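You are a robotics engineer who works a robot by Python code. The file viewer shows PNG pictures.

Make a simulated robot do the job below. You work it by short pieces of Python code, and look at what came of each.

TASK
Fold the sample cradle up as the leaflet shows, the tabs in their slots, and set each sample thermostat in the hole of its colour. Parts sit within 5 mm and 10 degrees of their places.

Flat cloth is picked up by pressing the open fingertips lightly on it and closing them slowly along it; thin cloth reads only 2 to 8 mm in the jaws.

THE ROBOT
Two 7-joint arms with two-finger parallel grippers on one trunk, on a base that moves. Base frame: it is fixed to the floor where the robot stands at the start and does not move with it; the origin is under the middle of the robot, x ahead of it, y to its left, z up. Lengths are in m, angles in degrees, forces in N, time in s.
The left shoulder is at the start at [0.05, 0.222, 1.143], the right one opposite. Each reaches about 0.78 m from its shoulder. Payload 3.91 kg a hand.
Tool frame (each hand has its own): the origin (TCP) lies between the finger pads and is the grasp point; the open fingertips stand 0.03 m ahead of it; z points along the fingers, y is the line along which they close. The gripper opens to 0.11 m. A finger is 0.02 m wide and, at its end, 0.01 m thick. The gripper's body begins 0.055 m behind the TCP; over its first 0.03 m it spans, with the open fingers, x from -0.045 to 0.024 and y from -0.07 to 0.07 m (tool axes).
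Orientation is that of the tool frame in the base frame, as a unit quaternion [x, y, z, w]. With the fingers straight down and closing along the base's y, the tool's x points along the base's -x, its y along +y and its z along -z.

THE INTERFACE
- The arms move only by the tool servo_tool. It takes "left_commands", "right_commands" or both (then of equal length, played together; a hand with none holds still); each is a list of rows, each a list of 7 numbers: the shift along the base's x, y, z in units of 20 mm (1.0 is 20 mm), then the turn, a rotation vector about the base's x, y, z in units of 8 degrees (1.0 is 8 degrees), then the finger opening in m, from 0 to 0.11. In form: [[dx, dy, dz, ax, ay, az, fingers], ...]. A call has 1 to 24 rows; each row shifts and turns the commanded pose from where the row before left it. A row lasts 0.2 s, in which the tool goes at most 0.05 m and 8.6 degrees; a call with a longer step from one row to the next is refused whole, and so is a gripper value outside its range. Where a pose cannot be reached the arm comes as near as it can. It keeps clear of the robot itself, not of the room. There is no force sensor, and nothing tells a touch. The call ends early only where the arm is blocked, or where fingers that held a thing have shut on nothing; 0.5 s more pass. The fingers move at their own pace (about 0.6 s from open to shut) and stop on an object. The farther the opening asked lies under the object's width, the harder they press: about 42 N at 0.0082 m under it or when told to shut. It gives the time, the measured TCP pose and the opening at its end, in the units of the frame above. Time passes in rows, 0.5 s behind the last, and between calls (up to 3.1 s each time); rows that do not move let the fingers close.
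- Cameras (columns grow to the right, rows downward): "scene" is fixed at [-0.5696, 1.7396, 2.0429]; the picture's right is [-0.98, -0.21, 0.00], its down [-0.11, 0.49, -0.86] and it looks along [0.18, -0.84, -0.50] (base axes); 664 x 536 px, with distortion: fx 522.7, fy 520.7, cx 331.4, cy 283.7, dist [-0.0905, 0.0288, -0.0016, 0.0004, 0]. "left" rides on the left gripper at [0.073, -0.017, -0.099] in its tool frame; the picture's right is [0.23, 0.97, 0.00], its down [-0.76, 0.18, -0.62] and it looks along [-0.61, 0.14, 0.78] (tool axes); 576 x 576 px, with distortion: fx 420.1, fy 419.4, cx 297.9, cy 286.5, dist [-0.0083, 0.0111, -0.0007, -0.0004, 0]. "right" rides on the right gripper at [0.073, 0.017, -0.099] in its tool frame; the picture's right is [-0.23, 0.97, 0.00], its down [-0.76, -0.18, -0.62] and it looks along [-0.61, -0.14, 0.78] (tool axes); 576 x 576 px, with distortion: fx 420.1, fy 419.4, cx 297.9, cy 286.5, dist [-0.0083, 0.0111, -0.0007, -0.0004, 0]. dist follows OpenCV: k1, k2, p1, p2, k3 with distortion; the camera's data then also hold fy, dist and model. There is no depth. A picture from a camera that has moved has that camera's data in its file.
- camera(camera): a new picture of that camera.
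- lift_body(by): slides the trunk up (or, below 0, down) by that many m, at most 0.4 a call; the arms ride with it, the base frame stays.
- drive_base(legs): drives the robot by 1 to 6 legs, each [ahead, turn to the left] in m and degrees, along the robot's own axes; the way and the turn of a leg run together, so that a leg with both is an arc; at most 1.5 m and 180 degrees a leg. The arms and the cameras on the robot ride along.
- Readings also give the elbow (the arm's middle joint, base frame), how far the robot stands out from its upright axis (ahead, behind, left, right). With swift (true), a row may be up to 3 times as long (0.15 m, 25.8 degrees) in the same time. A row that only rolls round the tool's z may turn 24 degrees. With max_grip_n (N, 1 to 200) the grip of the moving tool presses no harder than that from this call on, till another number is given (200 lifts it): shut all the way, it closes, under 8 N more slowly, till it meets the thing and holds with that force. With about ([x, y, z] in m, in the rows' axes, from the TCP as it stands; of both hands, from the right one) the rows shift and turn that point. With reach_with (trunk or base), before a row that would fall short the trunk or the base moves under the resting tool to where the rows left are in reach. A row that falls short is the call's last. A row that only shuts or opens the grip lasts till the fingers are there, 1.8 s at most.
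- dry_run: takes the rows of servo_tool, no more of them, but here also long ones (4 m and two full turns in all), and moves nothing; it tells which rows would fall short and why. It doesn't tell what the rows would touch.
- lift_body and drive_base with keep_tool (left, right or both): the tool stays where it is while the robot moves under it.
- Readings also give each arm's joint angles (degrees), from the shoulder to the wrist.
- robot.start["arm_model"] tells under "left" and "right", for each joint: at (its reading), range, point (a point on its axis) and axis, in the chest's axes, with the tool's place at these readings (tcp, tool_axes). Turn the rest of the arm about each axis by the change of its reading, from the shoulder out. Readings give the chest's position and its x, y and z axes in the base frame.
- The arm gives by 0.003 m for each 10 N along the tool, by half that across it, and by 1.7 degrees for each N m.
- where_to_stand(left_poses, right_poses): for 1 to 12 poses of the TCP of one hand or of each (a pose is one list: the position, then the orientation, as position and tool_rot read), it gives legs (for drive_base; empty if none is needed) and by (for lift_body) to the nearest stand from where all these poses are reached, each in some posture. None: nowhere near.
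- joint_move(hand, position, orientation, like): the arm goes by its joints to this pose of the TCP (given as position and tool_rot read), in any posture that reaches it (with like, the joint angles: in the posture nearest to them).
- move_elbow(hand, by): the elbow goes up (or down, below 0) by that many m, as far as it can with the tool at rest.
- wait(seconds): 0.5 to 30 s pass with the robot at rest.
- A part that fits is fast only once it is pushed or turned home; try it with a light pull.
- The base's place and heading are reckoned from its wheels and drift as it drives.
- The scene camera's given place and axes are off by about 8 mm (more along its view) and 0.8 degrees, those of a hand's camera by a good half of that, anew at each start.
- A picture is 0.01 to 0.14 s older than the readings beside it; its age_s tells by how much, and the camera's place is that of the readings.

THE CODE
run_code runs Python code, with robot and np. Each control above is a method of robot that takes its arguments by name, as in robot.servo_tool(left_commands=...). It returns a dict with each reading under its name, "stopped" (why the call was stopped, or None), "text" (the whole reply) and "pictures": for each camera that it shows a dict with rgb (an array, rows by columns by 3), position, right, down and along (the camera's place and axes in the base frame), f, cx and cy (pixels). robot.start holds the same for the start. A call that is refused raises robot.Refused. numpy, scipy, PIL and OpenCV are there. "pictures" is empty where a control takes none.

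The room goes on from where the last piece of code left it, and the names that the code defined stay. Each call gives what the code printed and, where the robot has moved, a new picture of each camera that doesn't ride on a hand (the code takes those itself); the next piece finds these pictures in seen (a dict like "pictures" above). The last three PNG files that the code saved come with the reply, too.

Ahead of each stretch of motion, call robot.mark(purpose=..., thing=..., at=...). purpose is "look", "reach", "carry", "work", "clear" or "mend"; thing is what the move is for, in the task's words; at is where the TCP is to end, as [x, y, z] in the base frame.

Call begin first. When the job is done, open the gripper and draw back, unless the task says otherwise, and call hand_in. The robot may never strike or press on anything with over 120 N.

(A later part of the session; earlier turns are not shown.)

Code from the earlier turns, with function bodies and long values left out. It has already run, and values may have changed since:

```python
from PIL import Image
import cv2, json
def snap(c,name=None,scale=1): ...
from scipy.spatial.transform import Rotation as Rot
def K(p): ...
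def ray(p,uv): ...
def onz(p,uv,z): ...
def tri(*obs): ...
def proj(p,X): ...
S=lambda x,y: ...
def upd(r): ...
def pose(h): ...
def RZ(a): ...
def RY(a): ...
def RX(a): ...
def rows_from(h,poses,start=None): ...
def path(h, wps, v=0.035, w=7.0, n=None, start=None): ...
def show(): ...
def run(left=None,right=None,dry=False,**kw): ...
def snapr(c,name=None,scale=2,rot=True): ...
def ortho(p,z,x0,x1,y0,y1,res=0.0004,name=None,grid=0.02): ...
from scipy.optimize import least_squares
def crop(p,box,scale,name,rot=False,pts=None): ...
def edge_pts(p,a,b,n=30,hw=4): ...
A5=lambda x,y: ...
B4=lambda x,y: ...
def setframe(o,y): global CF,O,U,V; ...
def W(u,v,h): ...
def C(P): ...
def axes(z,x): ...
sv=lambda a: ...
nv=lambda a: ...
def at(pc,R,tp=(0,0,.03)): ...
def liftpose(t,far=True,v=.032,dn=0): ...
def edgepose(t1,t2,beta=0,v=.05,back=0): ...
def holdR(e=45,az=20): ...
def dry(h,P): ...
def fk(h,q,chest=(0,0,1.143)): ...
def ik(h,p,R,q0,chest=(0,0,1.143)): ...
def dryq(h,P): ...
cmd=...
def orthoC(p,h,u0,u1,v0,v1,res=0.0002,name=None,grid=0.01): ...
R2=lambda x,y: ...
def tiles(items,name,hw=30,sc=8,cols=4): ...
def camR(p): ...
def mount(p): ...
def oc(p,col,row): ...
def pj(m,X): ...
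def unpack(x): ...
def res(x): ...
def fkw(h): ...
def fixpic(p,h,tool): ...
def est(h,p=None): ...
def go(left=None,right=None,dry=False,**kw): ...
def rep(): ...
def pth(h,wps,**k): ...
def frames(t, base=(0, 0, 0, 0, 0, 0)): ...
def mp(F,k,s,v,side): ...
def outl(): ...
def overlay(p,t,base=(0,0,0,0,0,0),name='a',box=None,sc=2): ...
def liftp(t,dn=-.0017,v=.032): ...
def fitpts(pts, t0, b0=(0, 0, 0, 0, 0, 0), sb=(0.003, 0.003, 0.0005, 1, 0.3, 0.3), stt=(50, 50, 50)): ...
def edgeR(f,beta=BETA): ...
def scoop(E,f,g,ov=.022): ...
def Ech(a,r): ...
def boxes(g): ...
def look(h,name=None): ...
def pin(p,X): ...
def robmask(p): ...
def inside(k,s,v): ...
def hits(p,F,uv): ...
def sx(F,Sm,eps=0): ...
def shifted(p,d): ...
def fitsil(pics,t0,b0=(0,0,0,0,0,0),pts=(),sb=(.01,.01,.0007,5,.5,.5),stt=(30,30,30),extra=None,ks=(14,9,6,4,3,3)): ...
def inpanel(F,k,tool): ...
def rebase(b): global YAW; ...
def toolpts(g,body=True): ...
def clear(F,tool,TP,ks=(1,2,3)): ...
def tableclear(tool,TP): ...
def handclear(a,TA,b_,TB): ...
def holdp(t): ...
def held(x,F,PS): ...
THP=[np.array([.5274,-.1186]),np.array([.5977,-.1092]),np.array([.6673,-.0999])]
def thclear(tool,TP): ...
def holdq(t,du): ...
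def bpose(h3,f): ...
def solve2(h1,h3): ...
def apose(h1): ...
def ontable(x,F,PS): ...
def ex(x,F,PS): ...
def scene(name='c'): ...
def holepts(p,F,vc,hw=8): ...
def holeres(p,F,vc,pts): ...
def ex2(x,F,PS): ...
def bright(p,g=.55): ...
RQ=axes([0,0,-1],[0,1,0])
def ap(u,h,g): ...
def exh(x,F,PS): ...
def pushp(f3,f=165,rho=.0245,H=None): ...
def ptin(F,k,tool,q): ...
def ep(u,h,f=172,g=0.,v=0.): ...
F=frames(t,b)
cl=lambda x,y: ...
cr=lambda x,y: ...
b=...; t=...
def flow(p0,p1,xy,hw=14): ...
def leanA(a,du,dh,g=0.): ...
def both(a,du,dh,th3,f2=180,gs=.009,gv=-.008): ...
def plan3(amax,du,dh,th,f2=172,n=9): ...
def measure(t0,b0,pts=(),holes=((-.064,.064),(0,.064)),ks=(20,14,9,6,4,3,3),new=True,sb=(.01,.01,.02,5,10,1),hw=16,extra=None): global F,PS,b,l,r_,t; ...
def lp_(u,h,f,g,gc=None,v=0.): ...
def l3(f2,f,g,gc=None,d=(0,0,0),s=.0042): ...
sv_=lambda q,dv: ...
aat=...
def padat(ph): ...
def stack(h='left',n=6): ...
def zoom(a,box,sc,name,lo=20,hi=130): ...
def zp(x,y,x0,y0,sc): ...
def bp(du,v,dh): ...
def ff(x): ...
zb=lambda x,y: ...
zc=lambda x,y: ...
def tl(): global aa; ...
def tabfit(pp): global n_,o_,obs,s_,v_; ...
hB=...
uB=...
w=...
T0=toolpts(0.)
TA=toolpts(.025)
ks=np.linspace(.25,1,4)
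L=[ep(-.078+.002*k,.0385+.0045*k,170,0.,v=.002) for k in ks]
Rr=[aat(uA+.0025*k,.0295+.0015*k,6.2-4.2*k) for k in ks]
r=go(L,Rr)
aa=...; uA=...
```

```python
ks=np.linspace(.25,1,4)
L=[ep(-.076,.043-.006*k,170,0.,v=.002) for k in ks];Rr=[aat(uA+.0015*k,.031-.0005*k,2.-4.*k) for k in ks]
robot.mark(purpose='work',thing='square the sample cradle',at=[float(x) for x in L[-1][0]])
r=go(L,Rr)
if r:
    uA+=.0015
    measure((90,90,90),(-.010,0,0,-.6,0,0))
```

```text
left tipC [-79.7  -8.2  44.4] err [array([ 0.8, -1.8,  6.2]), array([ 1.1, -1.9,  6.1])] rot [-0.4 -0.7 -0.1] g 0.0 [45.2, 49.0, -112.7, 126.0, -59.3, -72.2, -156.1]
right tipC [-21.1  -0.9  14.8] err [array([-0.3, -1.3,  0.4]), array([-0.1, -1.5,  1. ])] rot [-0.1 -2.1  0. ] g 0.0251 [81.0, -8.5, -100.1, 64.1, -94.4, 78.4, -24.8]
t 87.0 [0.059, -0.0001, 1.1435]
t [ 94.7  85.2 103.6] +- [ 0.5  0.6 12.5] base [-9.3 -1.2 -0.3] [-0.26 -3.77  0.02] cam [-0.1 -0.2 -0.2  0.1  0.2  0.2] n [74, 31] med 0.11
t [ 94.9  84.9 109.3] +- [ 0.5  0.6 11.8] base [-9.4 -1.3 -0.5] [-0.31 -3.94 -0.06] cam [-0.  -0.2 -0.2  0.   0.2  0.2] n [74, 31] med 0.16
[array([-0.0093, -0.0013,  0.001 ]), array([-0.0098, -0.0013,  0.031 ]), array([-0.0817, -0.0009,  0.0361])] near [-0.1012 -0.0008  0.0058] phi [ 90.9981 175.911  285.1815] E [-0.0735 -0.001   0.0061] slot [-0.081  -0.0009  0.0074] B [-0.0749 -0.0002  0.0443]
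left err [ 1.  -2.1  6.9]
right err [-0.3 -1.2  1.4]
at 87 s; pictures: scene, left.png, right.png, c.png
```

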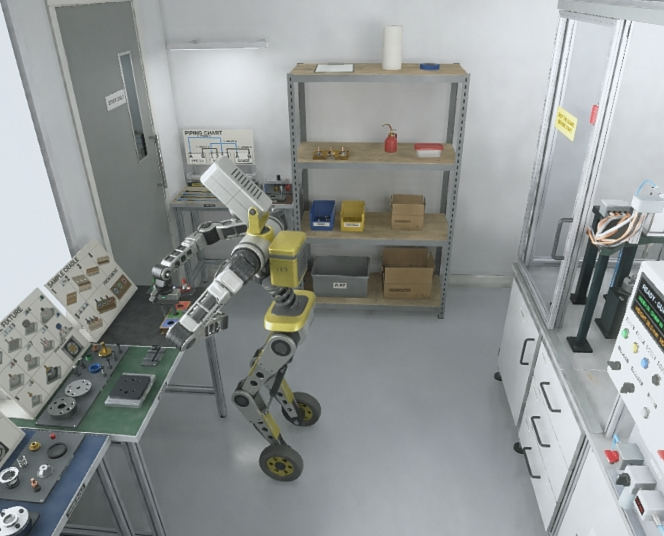

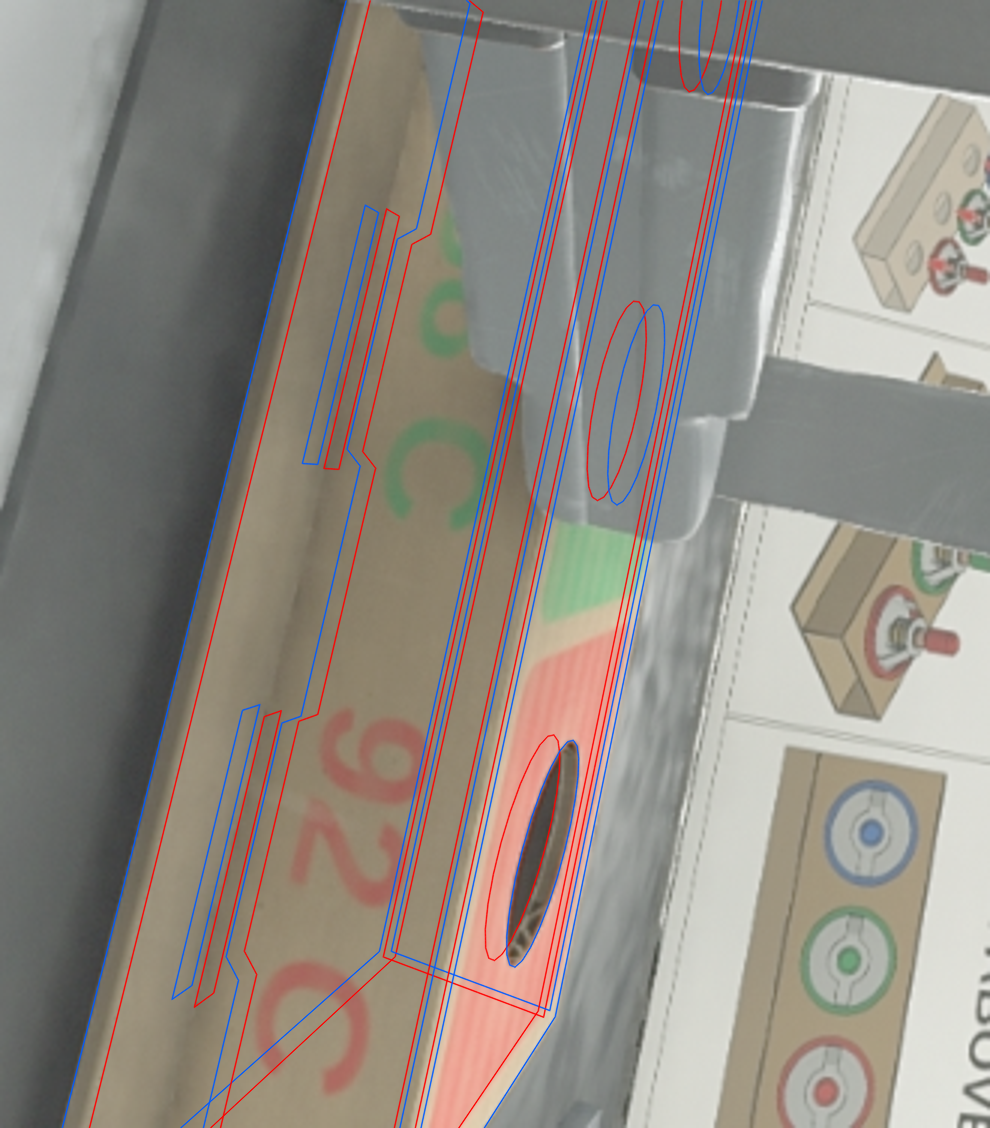

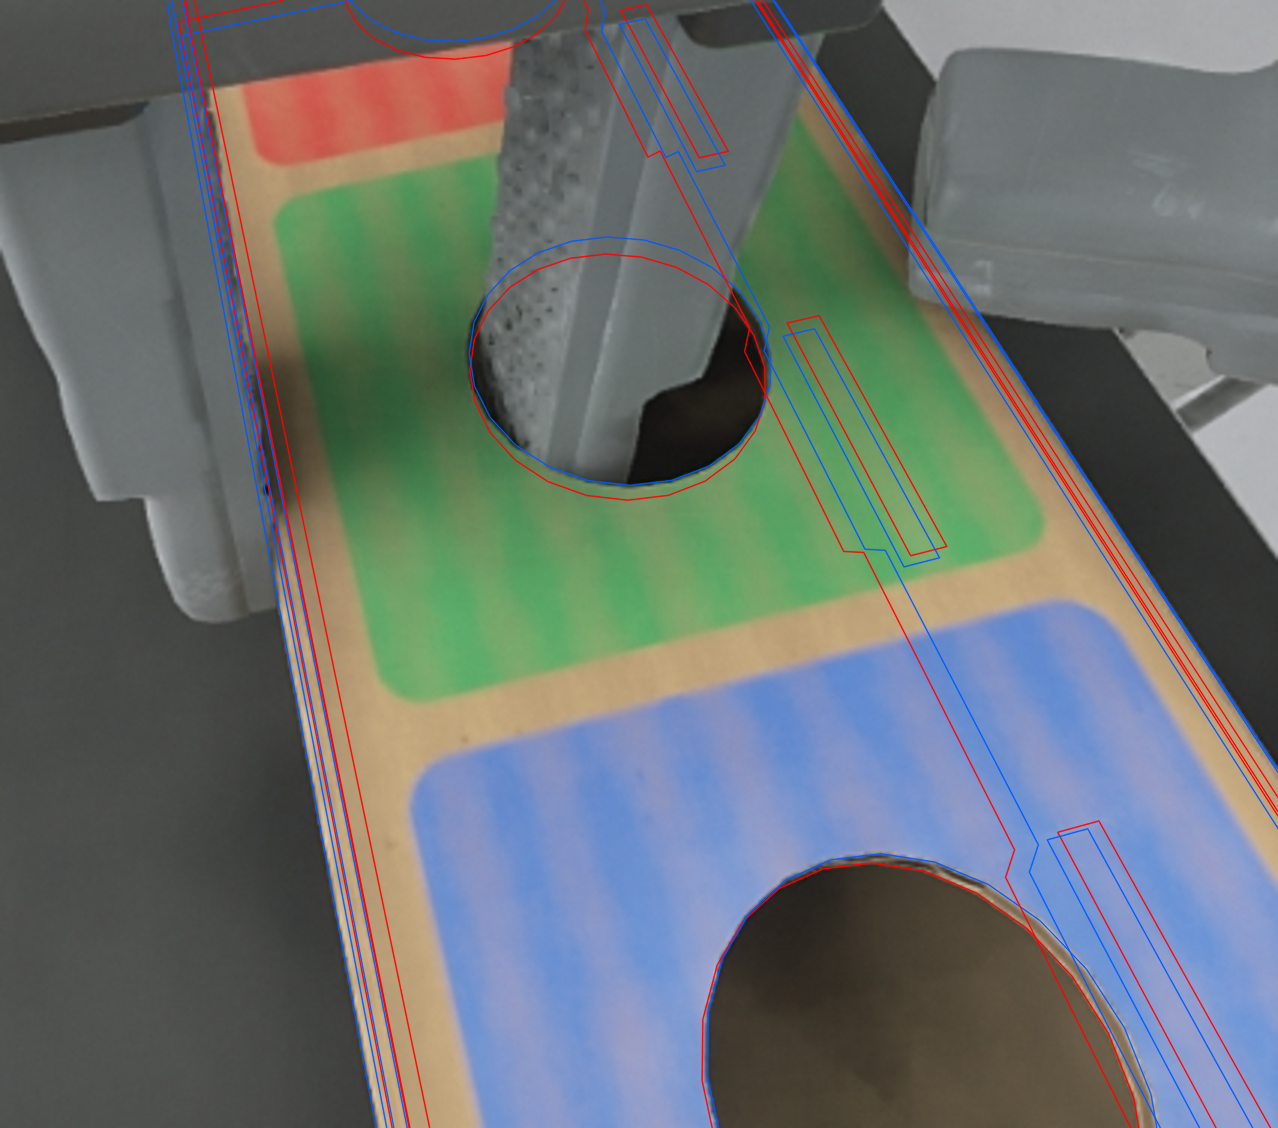

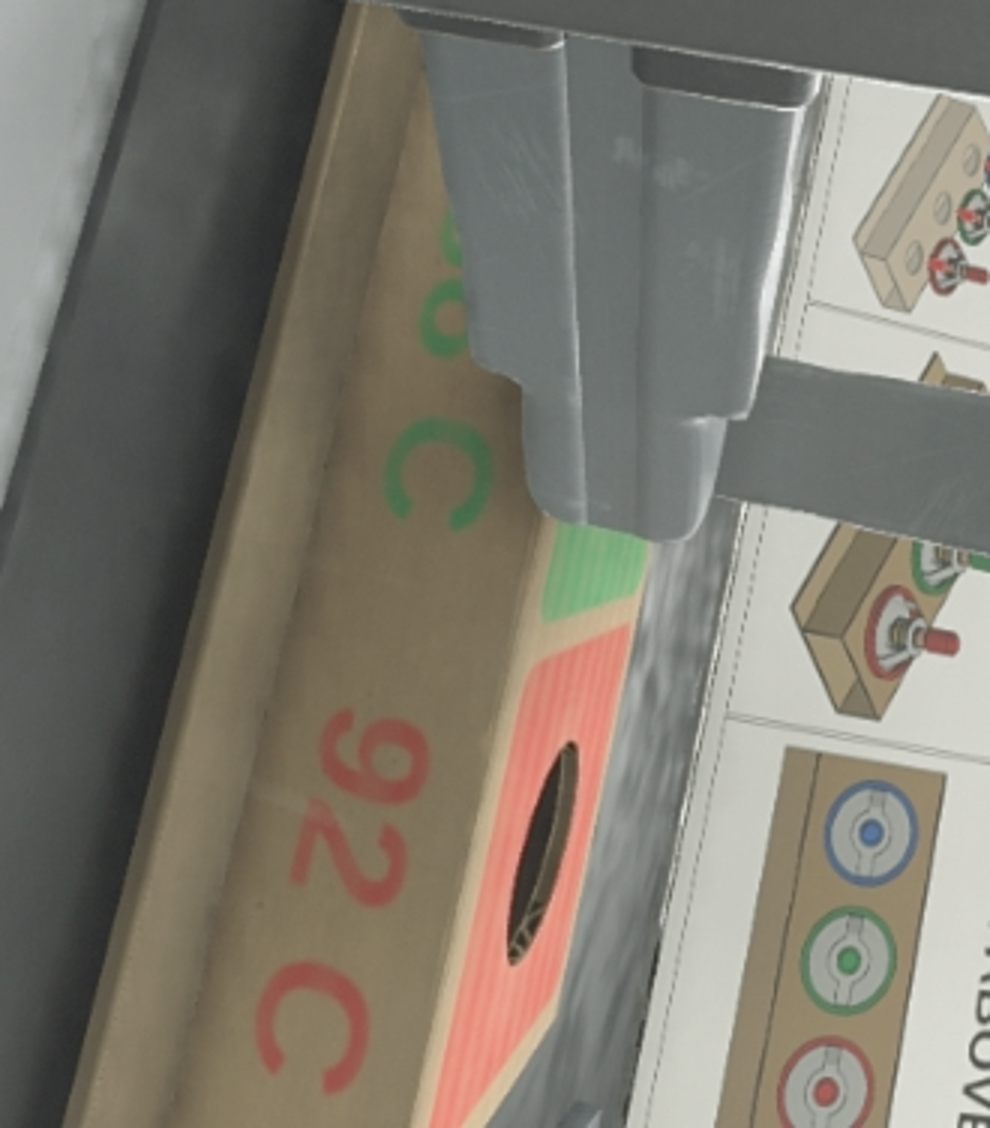

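```python
print({k:C(np.array(v)) for k,v in THP.items()} if isinstance(THP,dict) else C(np.array(THP)))
park=ep(-.15,.07,165,.06,v=.075)
for cand in (park,):
    go(pth('left',[ep(-.082,.055,170,0.,v=.004),cand]),dry=True)
L=[ep(-.0765,.0395,170,0.,v=.002),ep(-.0775,.040,170,0.,v=.002)]
A0=(at([-.0215,0,.0145],RQ),RQ,.032)
Rr=[(A0[0],RQ,0.),A0,A0,A0]
Rr+=path('right',[(at([-.022,0,.05],RQ),RQ,.032,.014)],start=A0[:2]);Rr=Rr[:4]+[(p,R,.032) for p,R,g in Rr[4:]]
print((CF.inv().apply(A0[0]-cmd['right'][0])*1e3).round(1),CF.inv().apply((RQ*cmd['right'][1].inv()).as_rotvec(degrees=True)))
go(L,Rr,dry=True)
```

```text
Traceback (most recent call last):
  File "code77", line 1, in <module>
    print({k:C(np.array(v)) for k,v in THP.items()} if isinstance(THP,dict) else C(np.array(THP)))
                                                                                 ~^^^^^^^^^^^^^^^
  File "code7", line 10, in C
    def C(P): return CF.inv().apply(np.array(P)-O)
                                    ~~~~~~~~~~~^~
ValueError: operands could not be broadcast together with shapes (3,2) (3,)
at 87 s; pictures: none, as the robot has not moved
```

```python
print(THP,C(np.c_[np.array(THP),[.8]*3]))
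park=ep(-.15,.07,165,.06,v=.075)
for cand in (park,):
    go(pth('left',[ep(-.082,.055,170,0.,v=.004),cand]),dry=True)
L=[ep(-.0765,.0395,170,0.,v=.002),ep(-.0775,.040,170,0.,v=.002)]
A0=(at([-.0215,0,.0145],RQ),RQ,.032)
Rr=[(A0[0],RQ,0.),A0,A0,A0]
Rr+=path('right',[(at([-.022,0,.05],RQ),RQ,.032,.014)],start=A0[:2]);Rr=Rr[:4]+[(p,R,.032) for p,R,g in Rr[4:]]
print((CF.inv().apply(A0[0]-cmd['right'][0])*1e3).round(1),CF.inv().apply((RQ*cmd['right'][1].inv()).as_rotvec(degrees=True)))
go(L,Rr,dry=True)
```

```text
[array([ 0.5274, -0.1186]), array([ 0.5977, -0.1092]), array([ 0.6673, -0.0999])] [[-0.0223 -0.2282  0.    ]
 [ 0.0486 -0.2295  0.    ]
 [ 0.1188 -0.2309  0.    ]]
DRY 4 every row is in reach
[-0.6 -0.6  0.4] [-0. -2.  0.]
DRY 7 every row is in reach
at 87 s; pictures: scene
```

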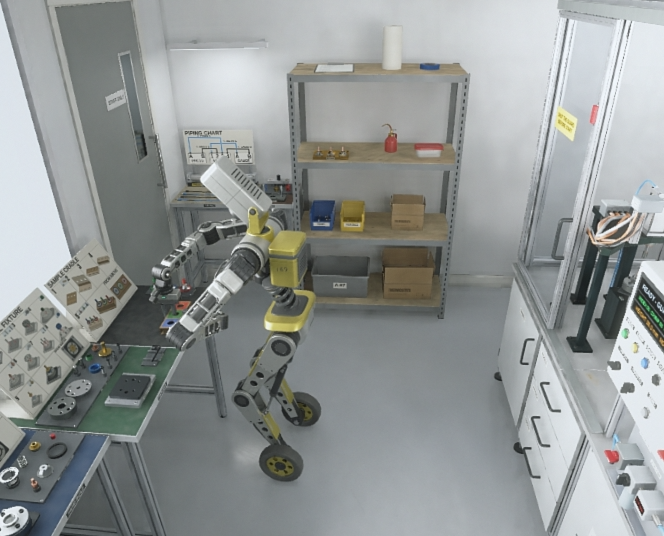

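```python
L=L+[L[-1]]*4
L+=path('left',[ep(-.082,.055,170,0.,v=.004),park],start=L[-1][:2])
Rr+=[(p,R,.04) for p,R,g in path('right',[(at([-.02,-.008,.075],RQ),RQ,.04),(at([-.012,-.035,.10],RQ),RQ,.04,.025)],start=Rr[-1][:2])]
robot.mark(purpose='clear',thing='sample cradle',at=[float(x) for x in Rr[-1][0]])
r=go(L,Rr)
if r:
    l=look('left','left');r1=look('right','right');r_=r1
```

```text
left tipC [-155.6   66.    71.1] err [array([-1.4, -0.1, -0.2]), array([-0.5, -1.3,  0. ])] rot [ 0.   0.2 -0.2] g 0.0595 [41.8, 68.6, -122.8, 142.6, -71.2, -71.5, -154.3]
right tipC [-13.4 -36.3  97.9] err [array([-1.7, -1.9, -1.9]), array([-1.4, -0.7, -2.4])] rot [-0.  -0.4 -0.1] g 0.0399 [89.7, -0.8, -94.5, 73.1, -89.4, 85.5, -24.7]
t 89.5 [0.0595, 0.0004, 1.1425]
at 89 s; pictures: scene, left.png, right.png
```

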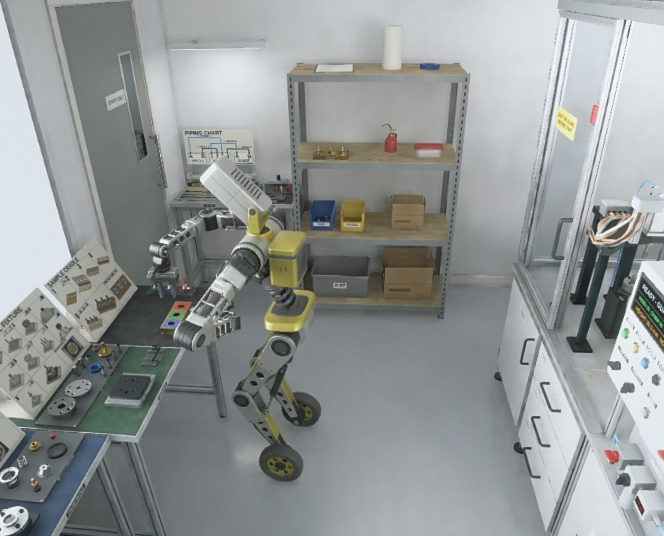

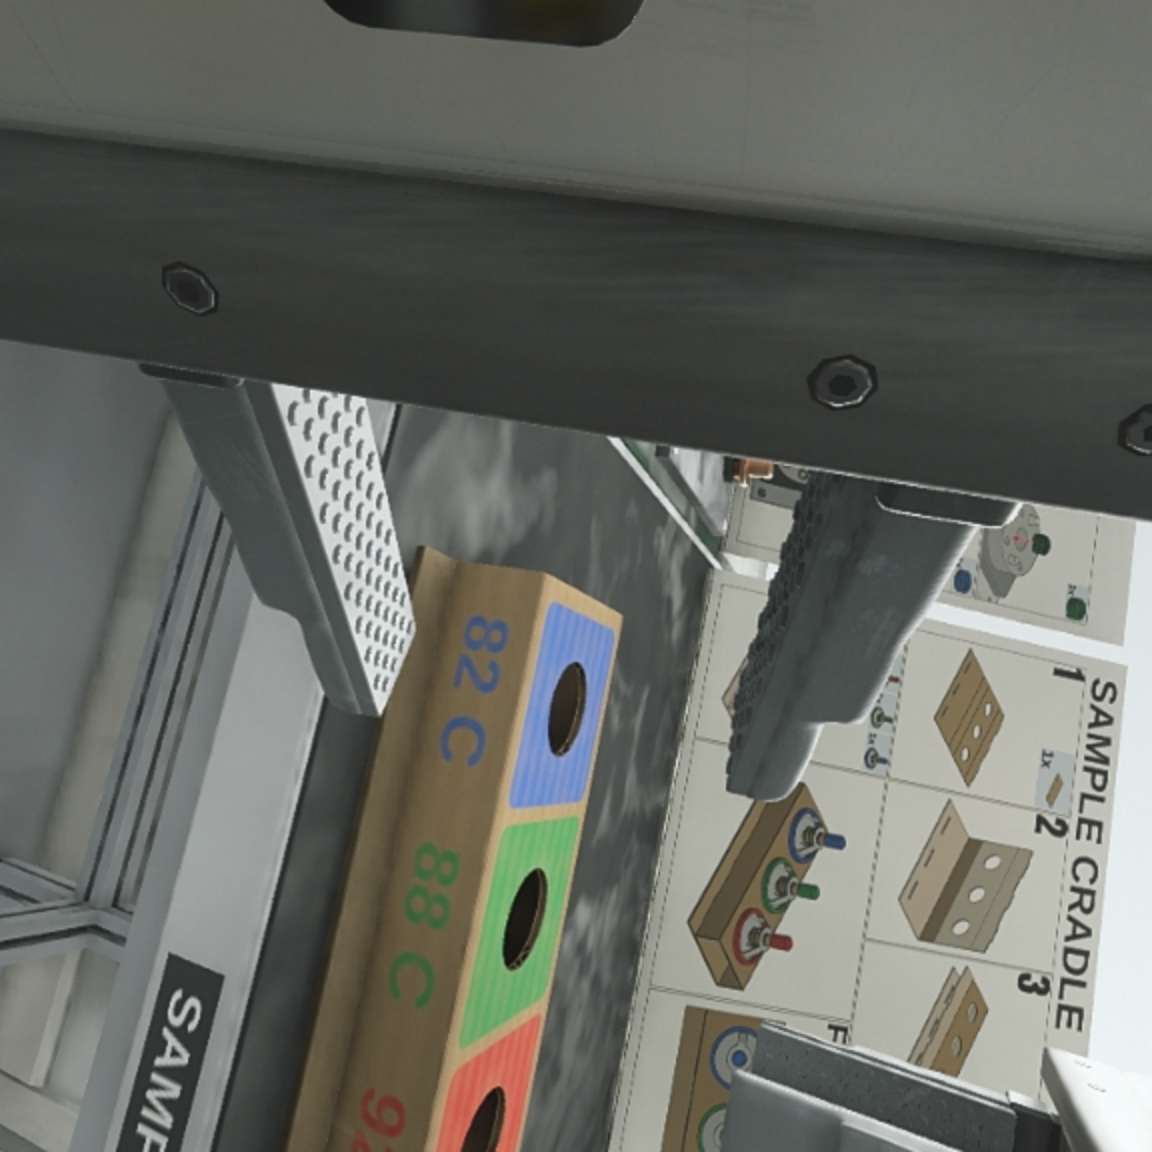

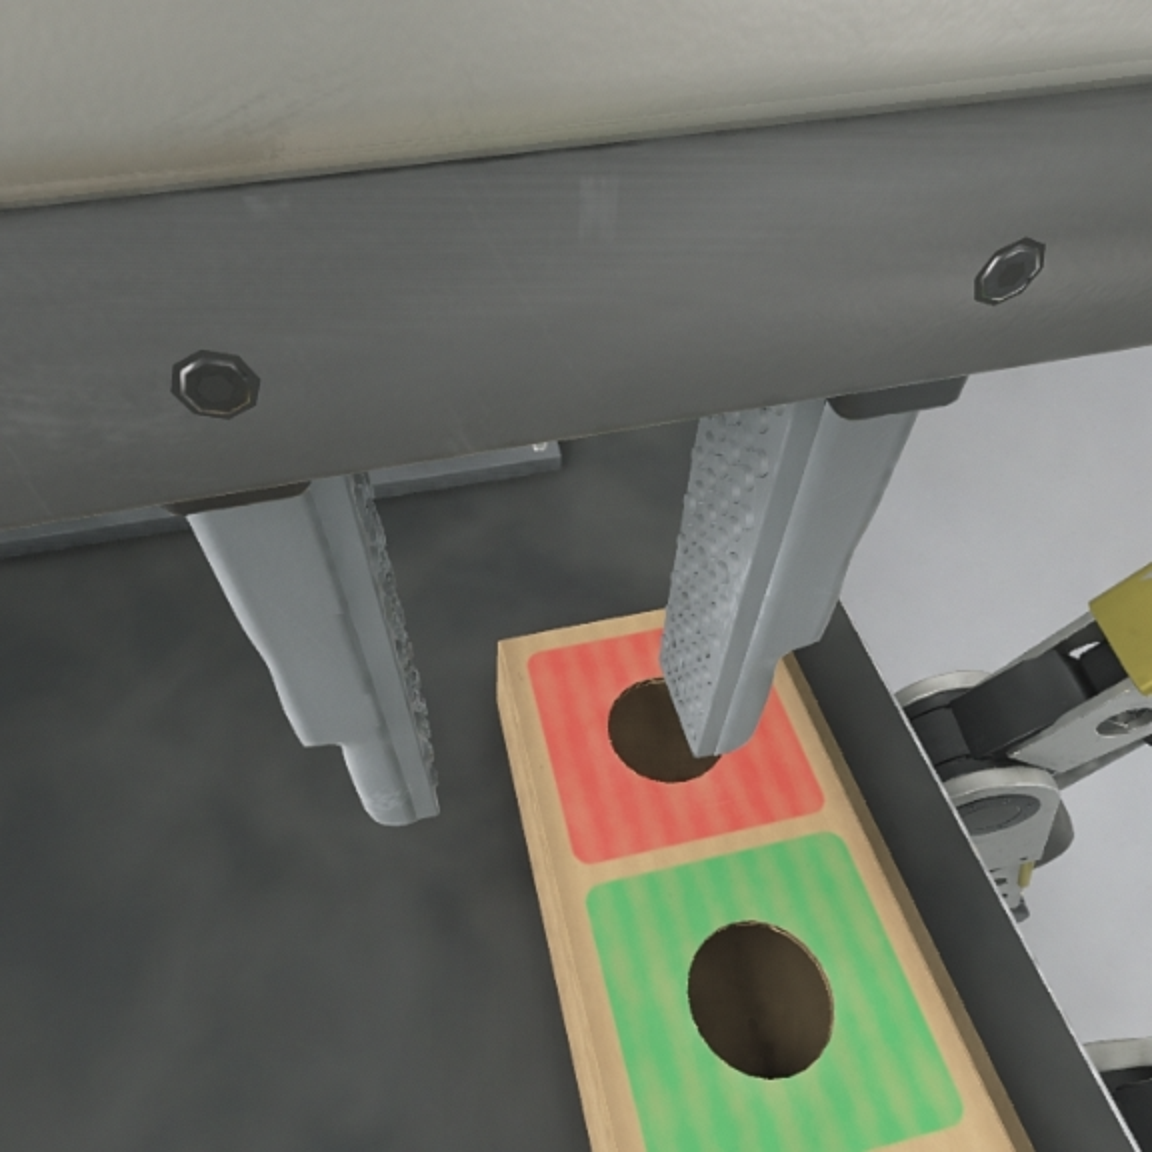

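```python
measure((94.5,85.5,94.5),(-.010,-.001,0,-.4,0,0),holes=((0,.064),(0,)),new=False,hw=8)
HOLE={c:C(mp(F,2,.036,v,-1)) for c,v in(('blue',.064),('green',0),('red',-.064))};print(HOLE);tC,bC=t.copy(),b.copy()
w=[(at([.04,-.185,.115],RQ),RQ,.04)]
robot.mark(purpose='reach',thing='blue sample thermostat',at=[float(x) for x in w[-1][0]])
r=go(right=pth('right',w))
if r: r2=look('right','c')
```

```text
t [94.3 85.6 90.9] +- [0.4 0.4 9.6] base [-10.3  -1.3  -0.7] [-0.48 -0.13 -0.13] cam [ 0.2 -0.4 -0.1 -0.2  0.4  0.1] n [130, 100] med 0.2
t [94.3 85.7 90.6] +- [0.4 0.4 9.8] base [-10.2  -1.3  -0.6] [-0.49 -0.1  -0.04] cam [ 0.2 -0.4 -0.  -0.2  0.4  0. ] n [130, 100] med 0.15
[array([-0.0102, -0.0013,  0.0009]), array([-0.0124, -0.0012,  0.0308]), array([-0.0844, -0.0006,  0.0309])] near [-0.1022 -0.0005 -0.0005] phi [ 94.1826 179.9125 270.5251] E [-0.0841 -0.0006 -0.0002] slot [-0.0822 -0.0007  0.0025] B [-0.1506  0.0737  0.0703]
left err [-0.6 -1.2  0.4]
right err [-1.9 -0.7 -1.8]
{'blue': array([-0.0479,  0.0631,  0.0323]), 'green': array([-0.0484, -0.0009,  0.0323]), 'red': array([-0.049 , -0.0649,  0.0324])}
left tipC [-155.2   65.8   71.1] err [array([-1.3, -0.4, -0.5]), array([ 0.1, -1.3,  0.2])] rot [-0.1  0.1 -0.1] g 0.0595 [41.8, 68.5, -122.7, 142.5, -71.2, -71.6, -154.3]
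right tipC [  42.7 -187.4  114. ] err [array([ 3.4, -2.5, -1.1]), array([ 1.5, -2.3, -0.8])] rot [ 0.  -0.4  0. ] g 0.0399 [91.1, 17.4, -93.5, 71.9, -88.3, 87.0, -44.3]
t 90.9 [0.0593, 0.0004, 1.1426]
at 91 s; pictures: scene, left.png, right.png, c.png
```

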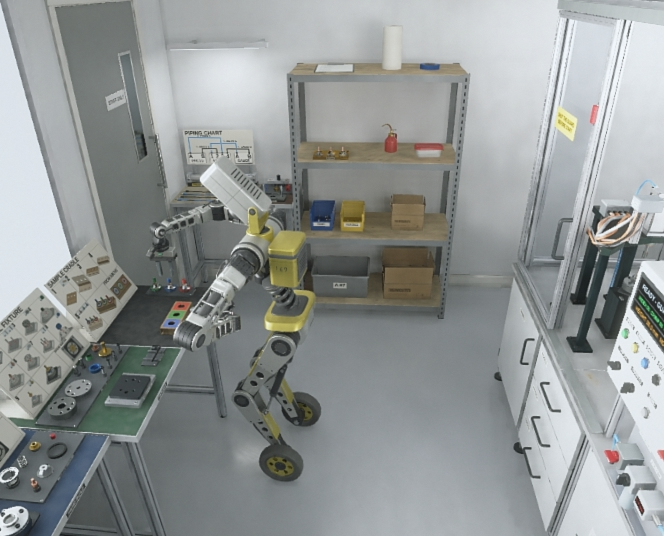

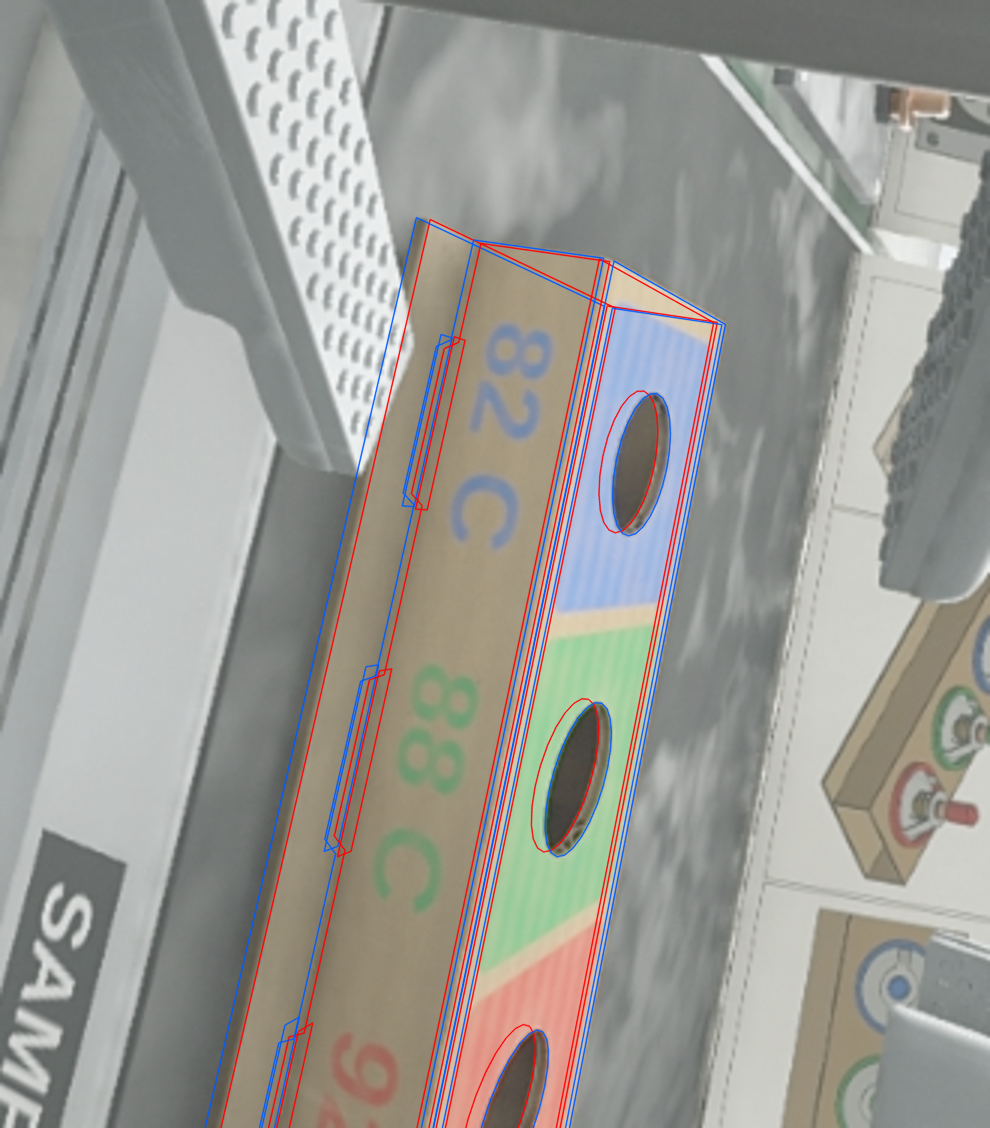

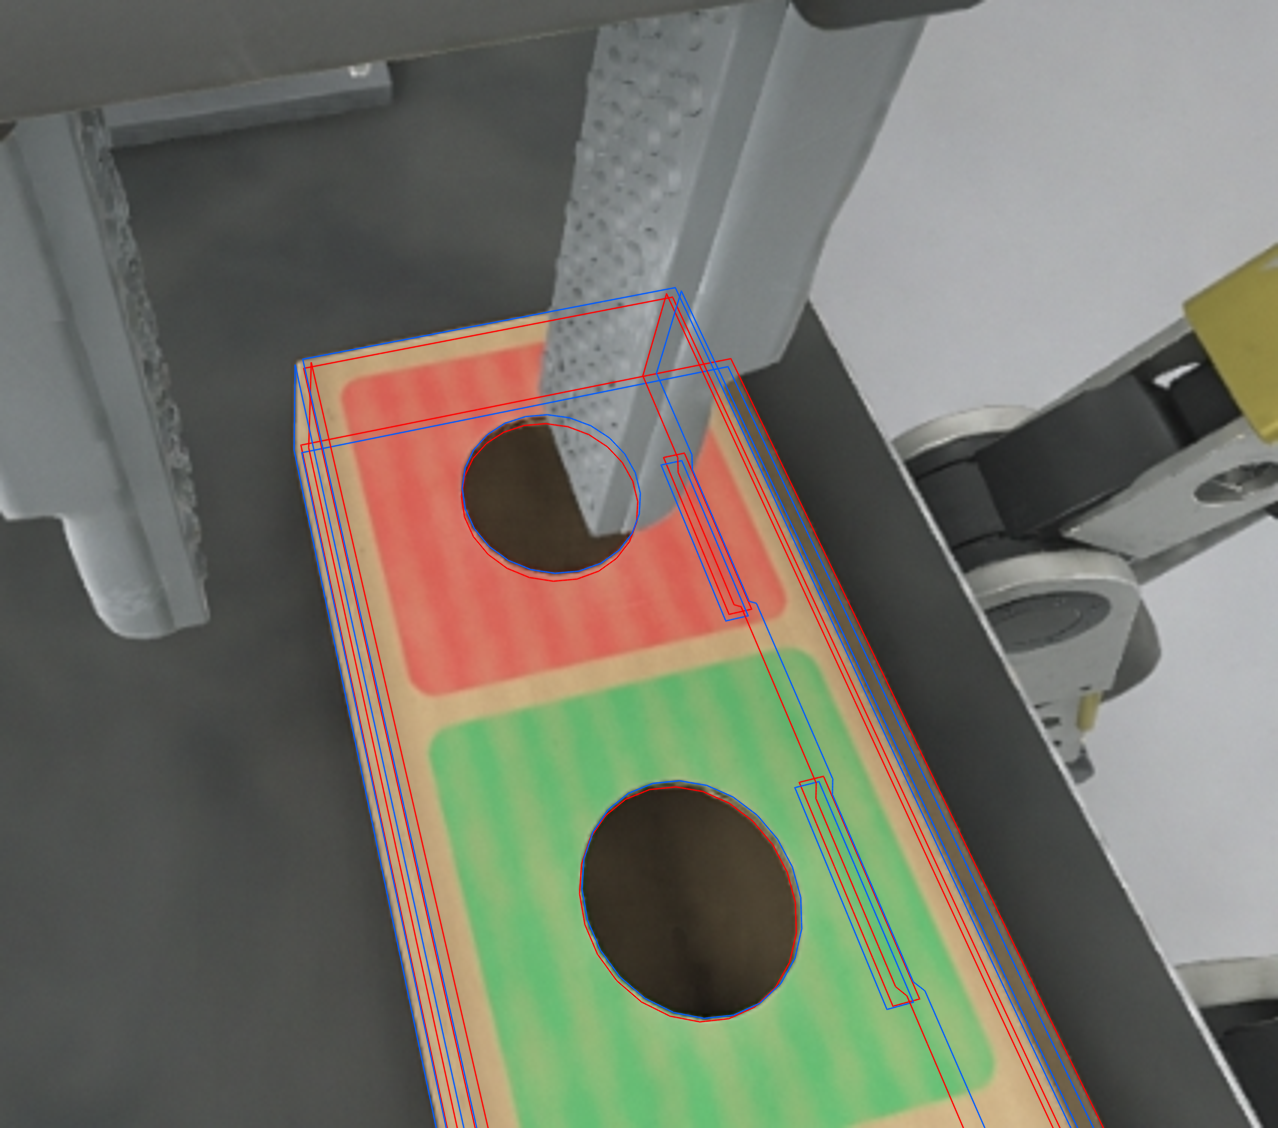

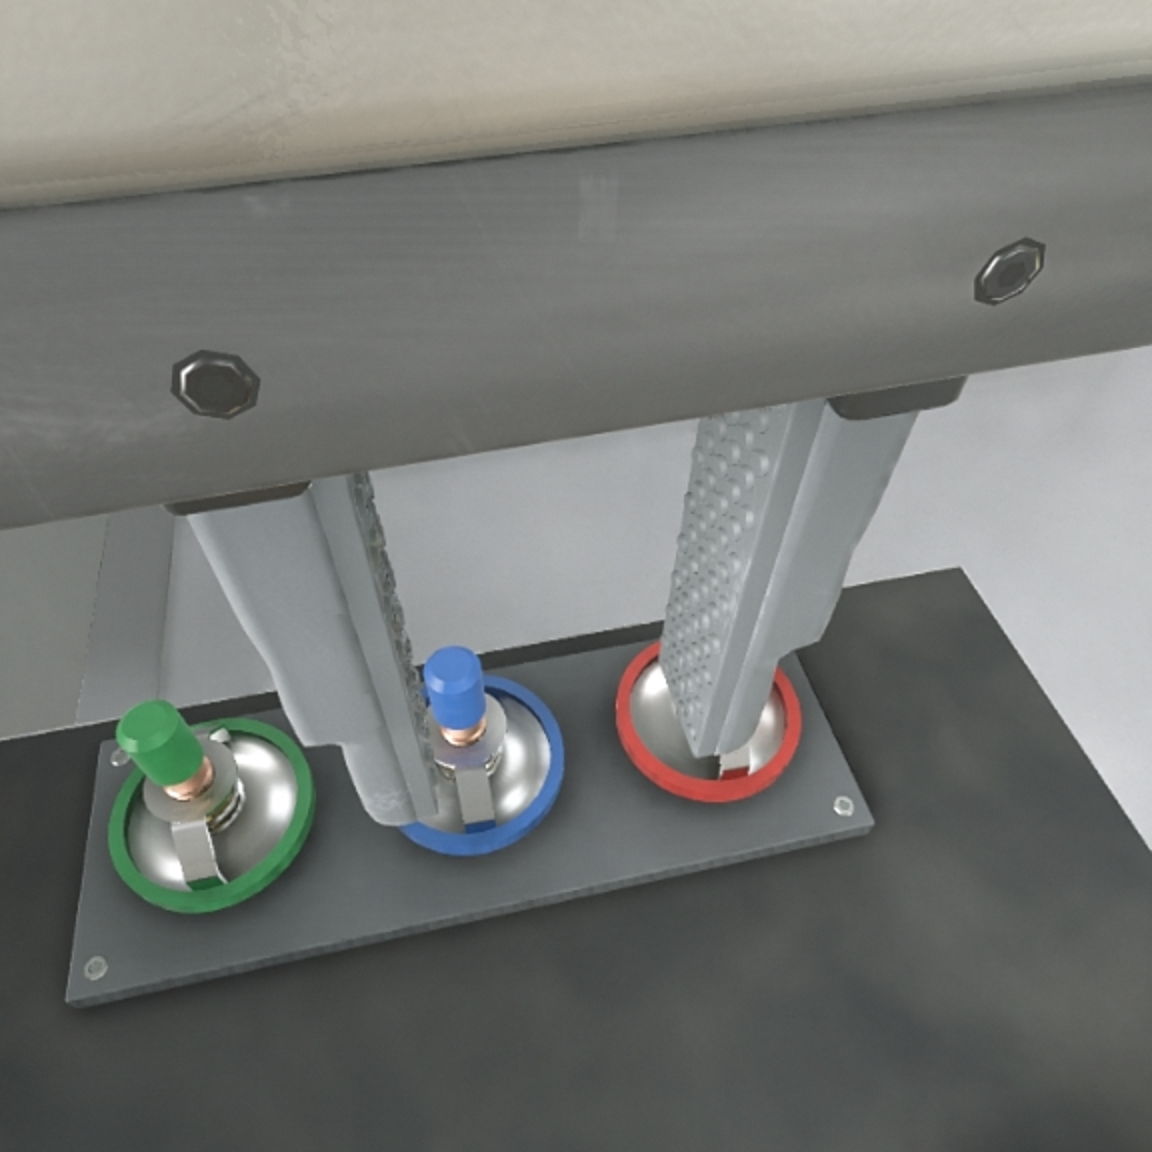

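```python
def oz(p,x,y,h):
    d=np.ravel(ray(p,R2(x,y))) if False else None
import numpy as np
def rayC(p,x,y):
    K=np.array([[p['f'],0,p['cx']],[0,p.get('fy',p['f']),p['cy']],[0,0,1.]]);q=cv2.undistortPoints(np.array(R2(x,y),float).reshape(1,1,2),K,np.array(p['dist'],float)).ravel()
    d=np.array(p['along'])+q[0]*np.array(p['right'])+q[1]*np.array(p['down']);return C(p['position']),CF.inv().apply(d/np.linalg.norm(d))
def oz(p,x,y,h):
    o,d=rayC(p,x,y);return o+d*(h-o[2])/d[2]
for h in (.066,.072,.078): print(h,oz(r2,454,668,h),oz(r2,148,724,h))
print([oz(r2,*xy,.0) for xy in((74,1008),(873,831))])
pb=oz(r2,454,668,.072);print(proj(r2,W(*pb)),R2(454,668))
w=[(at([pb[0],pb[1],.092],RQ),RQ,.04)]
robot.mark(purpose='reach',thing='blue sample thermostat',at=[float(x) for x in w[-1][0]])
r=go(right=pth('right',w))
if r: r3=look('right','c')
```

```text
0.066 [ 0.0565 -0.2347  0.066 ] [ 0.128  -0.2361  0.066 ]
0.072 [ 0.0565 -0.2307  0.072 ] [ 0.1255 -0.2321  0.072 ]
0.078 [ 0.0565 -0.2268  0.078 ] [ 0.123  -0.2282  0.078 ]
[array([ 0.1686, -0.198 , -0.    ]), array([-0.0534, -0.1936,  0.    ])]
[[348.25 241.25]] (348.25, 241.25)
left tipC [-155.2   65.8   71.1] err [array([-1.3, -0.4, -0.5]), array([ 0.1, -1.3,  0.2])] rot [-0.1  0.1 -0.1] g 0.0595 [41.8, 68.5, -122.7, 142.5, -71.2, -71.6, -154.3]
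right tipC [  54.7 -231.6   91.3] err [array([-2. , -0.7, -0.1]), array([-2.2, -0.9, -1.3])] rot [-0.1 -0.4 -0. ] g 0.0399 [88.8, 21.0, -94.4, 68.7, -89.6, 84.8, -50.9]
t 91.8 [0.0594, 0.0004, 1.1426]
at 92 s; pictures: scene, c.png
```

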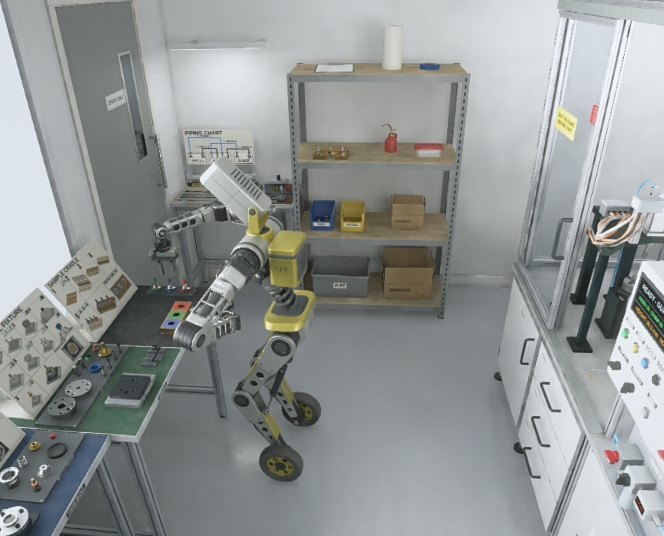

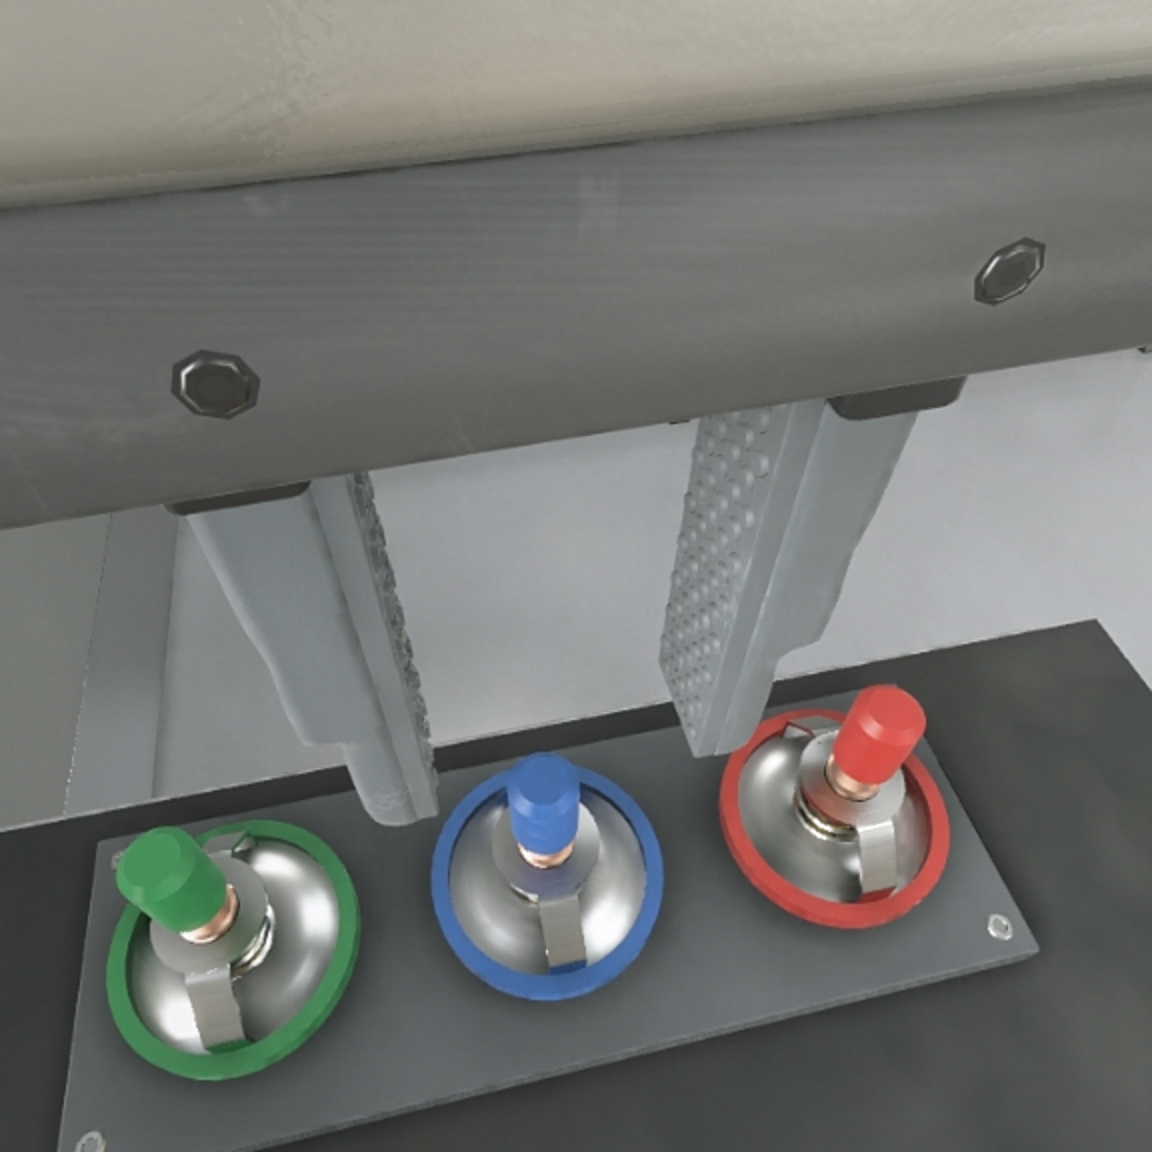

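```python
print([(C(x),e) for x,e in(tri((r2,R2(454,667)),(r3,R2(545,778))),tri((r2,R2(148,724)),(r3,R2(153,858))),tri((r2,R2(843,805)),(r3,R2(1000,926))),tri((r2,R2(96,967)),(r3,R2(90,1144))))])
def cmask(p,c):
    a=cv2.resize(p['rgb'][::-1,::-1].copy(),(1152,1152),interpolation=cv2.INTER_CUBIC).astype(float);i={'red':0,'green':1,'blue':2}[c]
    oth=np.delete(a,i,2).max(2);return ((a[...,i]-oth)/(a[...,i]+15)>{'red':.33,'green':.2,'blue':.22}[c])
ang=np.linspace(0,2*np.pi,120,endpoint=False)
def circ(p,P0,Rm,r,h): return (575-proj(p,P0+Rm.apply(np.c_[r*np.cos(ang),r*np.sin(ang),h+0*ang]))+.5)*2-.5
def sdist(pts,poly):
    from scipy.spatial import ConvexHull
    e=ConvexHull(poly).equations;return (pts@e[:,:2].T+e[:,2]).max(1)
def curves(p,P0,Rm,d):
    Ro,Ri,th,rc,c0,c1=d  # origin: ring's underside
    return [np.vstack([circ(p,P0,Rm,Ro,0),circ(p,P0,Rm,Ro,th)]),circ(p,P0,Rm,Ri,th),np.vstack([circ(p,P0,Rm,rc,c0),circ(p,P0,Rm,rc,c1-.002),circ(p,P0,Rm,rc-.001,c1)])]
def cpts(p,c,P0,Rm,d,mx=25):
    cs=cv2.findContours(cmask(p,c).astype(np.uint8),cv2.RETR_LIST,cv2.CHAIN_APPROX_NONE)[0];q=np.vstack([k[:,0] for k in cs if len(k)>40])[::3].astype(float)
    return q[np.abs(np.array([sdist(q,k) for k in curves(p,P0,Rm,d)])).min(0)<mx]
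def tres(p,q,P0,Rm,d):
    D=np.array([sdist(q,k) for k in curves(p,P0,Rm,d)]);return D[np.abs(D).argmin(0),np.arange(len(q))]
I3=Rot.identity();cols=['red','blue','green']
x=np.array([-.0135,-.230,.0565,-.231,.1265,-.232,.02,.027,.023,.004,.0065,.036,.052])
for mx,fs in((25,4),(10,2),(4,1)):
    Q=[(p,i,cpts(p,c,W(x[2*i],x[2*i+1],x[6]),I3,x[7:],mx)) for p in(r2,r3) for i,c in enumerate(cols)]
    s=least_squares(lambda x:np.concatenate([tres(p,q,W(x[2*i],x[2*i+1],x[6]),I3,x[7:]) for p,i,q in Q]),x,x_scale=.001,loss='cauchy',f_scale=fs,diff_step=1e-4);x=s.x;print((x*1e3).round(1),np.median(np.abs(s.fun)))
XT=x.copy();DT=x[7:].copy();TH_={c:np.array([x[2*i],x[2*i+1],x[6]]) for i,c in enumerate(cols)}
def drawth(p,items,name,box=(0,600,1152,1152)):
    im=cv2.resize(p['rgb'][::-1,::-1].copy(),(1152,1152),interpolation=cv2.INTER_CUBIC)
    for P0,Rm in items:
        for k in curves(p,P0,Rm,DT): cv2.polylines(im,[(cv2.convexHull(k.astype(np.float32))*16).astype(np.int32)],True,(255,255,0),1,cv2.LINE_AA,4)
    Image.fromarray(im).crop(box).save(name+'.png')
drawth(r3,[(W(*TH_[c]),I3) for c in cols],'a')
for c,xy in(('red',(879,892)),('blue',(567,962)),('green',(225,1043))):
    q=oz(r3,*xy,x[6]+.005)-TH_[c];print(c,q,np.degrees(np.arctan2(-q[0],q[1])))
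```

```text
[(array([ 0.0562, -0.2361,  0.0644]), [0.0003, 0.0003]), (array([ 0.13  , -0.2387,  0.0621]), [0.0003, 0.0003]), (array([-0.045 , -0.2004,  0.0082]), [0.0002, 0.0002]), (array([ 0.1627, -0.2058,  0.0034]), [0.0001, 0.0001])]
[ -12.5 -231.5   57.2 -232.7  129.7 -237.8   19.1   26.2   22.7    4.
    7.1   35.3   51.4] 2.4324652478304714
[ -12.6 -231.5   57.2 -232.8  129.8 -237.9   19.2   26.3   22.7    4.1
    7.1   35.3   51.4] 1.730252327483413
[ -13.3 -232.1   57.1 -233.4  130.2 -238.6   17.8   26.6   22.8    4.7
    6.7   33.2   51.8] 0.7708726330966158
red [-0.0015  0.0211  0.005 ] 4.026555943056938
blue [0.0002 0.0206 0.005 ] -0.4907465090931043
green [-0.001   0.0248  0.005 ] 2.263522524010459
at 92 s; pictures: a.png
```

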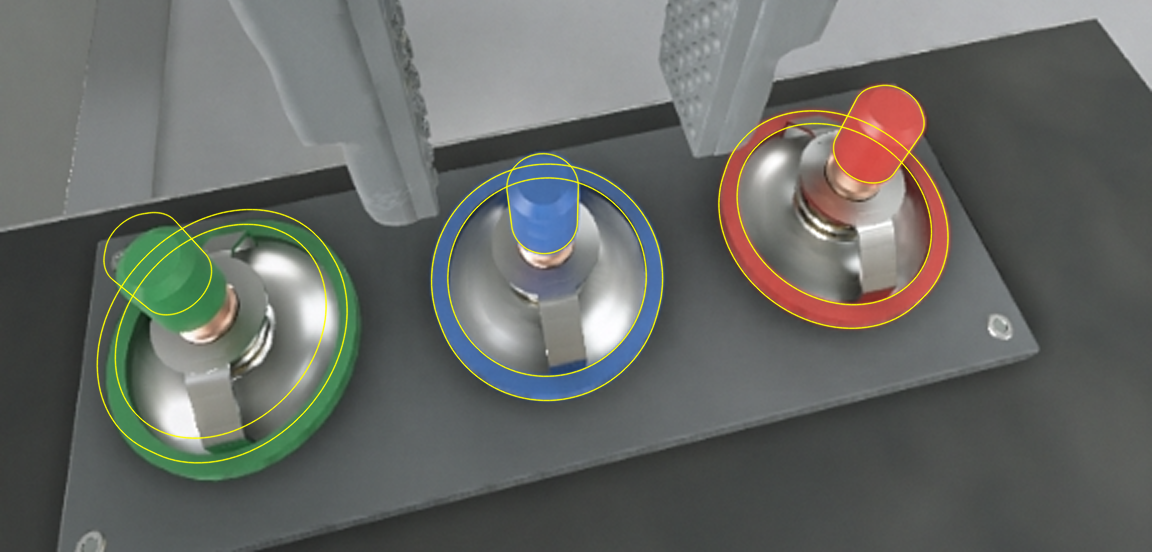

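```python
def fitth(p,c,P0,free=(0,1)):
    P0=np.array(P0,float);free=list(free)
    def mk(y): P=P0.copy();P[free]+=y*.001;return P
    y=np.zeros(len(free))
    for mx,fs in((20,4),(8,2),(4,1)):
        q=cpts(p,c,W(*mk(y)),I3,DT,mx);s=least_squares(lambda y:tres(p,q,W(*mk(y)),I3,DT),y,loss='cauchy',f_scale=fs);y=s.x
    print(c,mk(y).round(4),np.median(np.abs(s.fun)).round(2),len(q));return mk(y)
TH_['green']=fitth(r3,'green',[.1275,-.2347,.0178]);TH_['blue']=fitth(r3,'blue',TH_['blue']);TH_['red']=fitth(r3,'red',TH_['red'])
for c in cols: fitth(r2,c,TH_[c])
for h in(.04,.044,.048): print('disc front edge',oz(r3,553,897,h)-TH_['blue'],np.linalg.norm(oz(r3,495,858,h)-oz(r3,598,838,h))/2)
q=TH_['blue'];G=lambda q,h,g,R=RQ:(at([q[0],q[1],h],R),R,g)
q=q+[.0005,0,0]
Rr=pth('right',[G(q,.06,.034)+(.018,),G(q,.0505,.03)]);Rr+=[Rr[-1],G(q,.0505,0.)]
robot.mark(purpose='reach',thing='blue sample thermostat',at=[float(x) for x in Rr[-1][0]])
r=go(right=Rr,max_grip_n=20)
if r: r4=look('right','c');fitth(r4,'blue',TH_['blue']);fitth(r4,'red',TH_['red'])
```

```text
green [ 0.1276 -0.2349  0.0178] 0.84 453
blue [ 0.057  -0.2335  0.0178] 0.58 418
red [-0.0134 -0.2321  0.0178] 0.66 377
red [-0.0131 -0.232   0.0178] 0.59 225
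blue [ 0.0572 -0.2333  0.0178] 0.65 247
green [ 0.1275 -0.2346  0.0178] 0.7 374
disc front edge [0.0011 0.012  0.0222] 0.011185754005526677
disc front edge [0.0013 0.0132 0.0262] 0.010931752422104719
disc front edge [0.0016 0.0145 0.0302] 0.010677750838682758
left tipC [-155.2   65.8   71.1] err [array([-1.3, -0.5, -0.5]), array([ 0.1, -1.4,  0.2])] rot [-0.1  0.1 -0.1] g 0.0595 [41.8, 68.5, -122.7, 142.5, -71.2, -71.6, -154.3]
right tipC [  57.9 -234.3   51. ] err [array([ 0.6, -0.7,  0.2]), array([-0.3, -0.8,  0.8])] rot [-0.1 -0.4  0.1] g 0.0126 [85.0, 20.0, -95.8, 66.0, -91.6, 81.0, -52.3]
t 94.1 [0.0594, 0.0003, 1.1426]
blue [ 0.0578 -0.2341  0.0178] 0.78 379
red [-0.0132 -0.2327  0.0178] 0.83 436
at 94 s; pictures: scene, c.png
```

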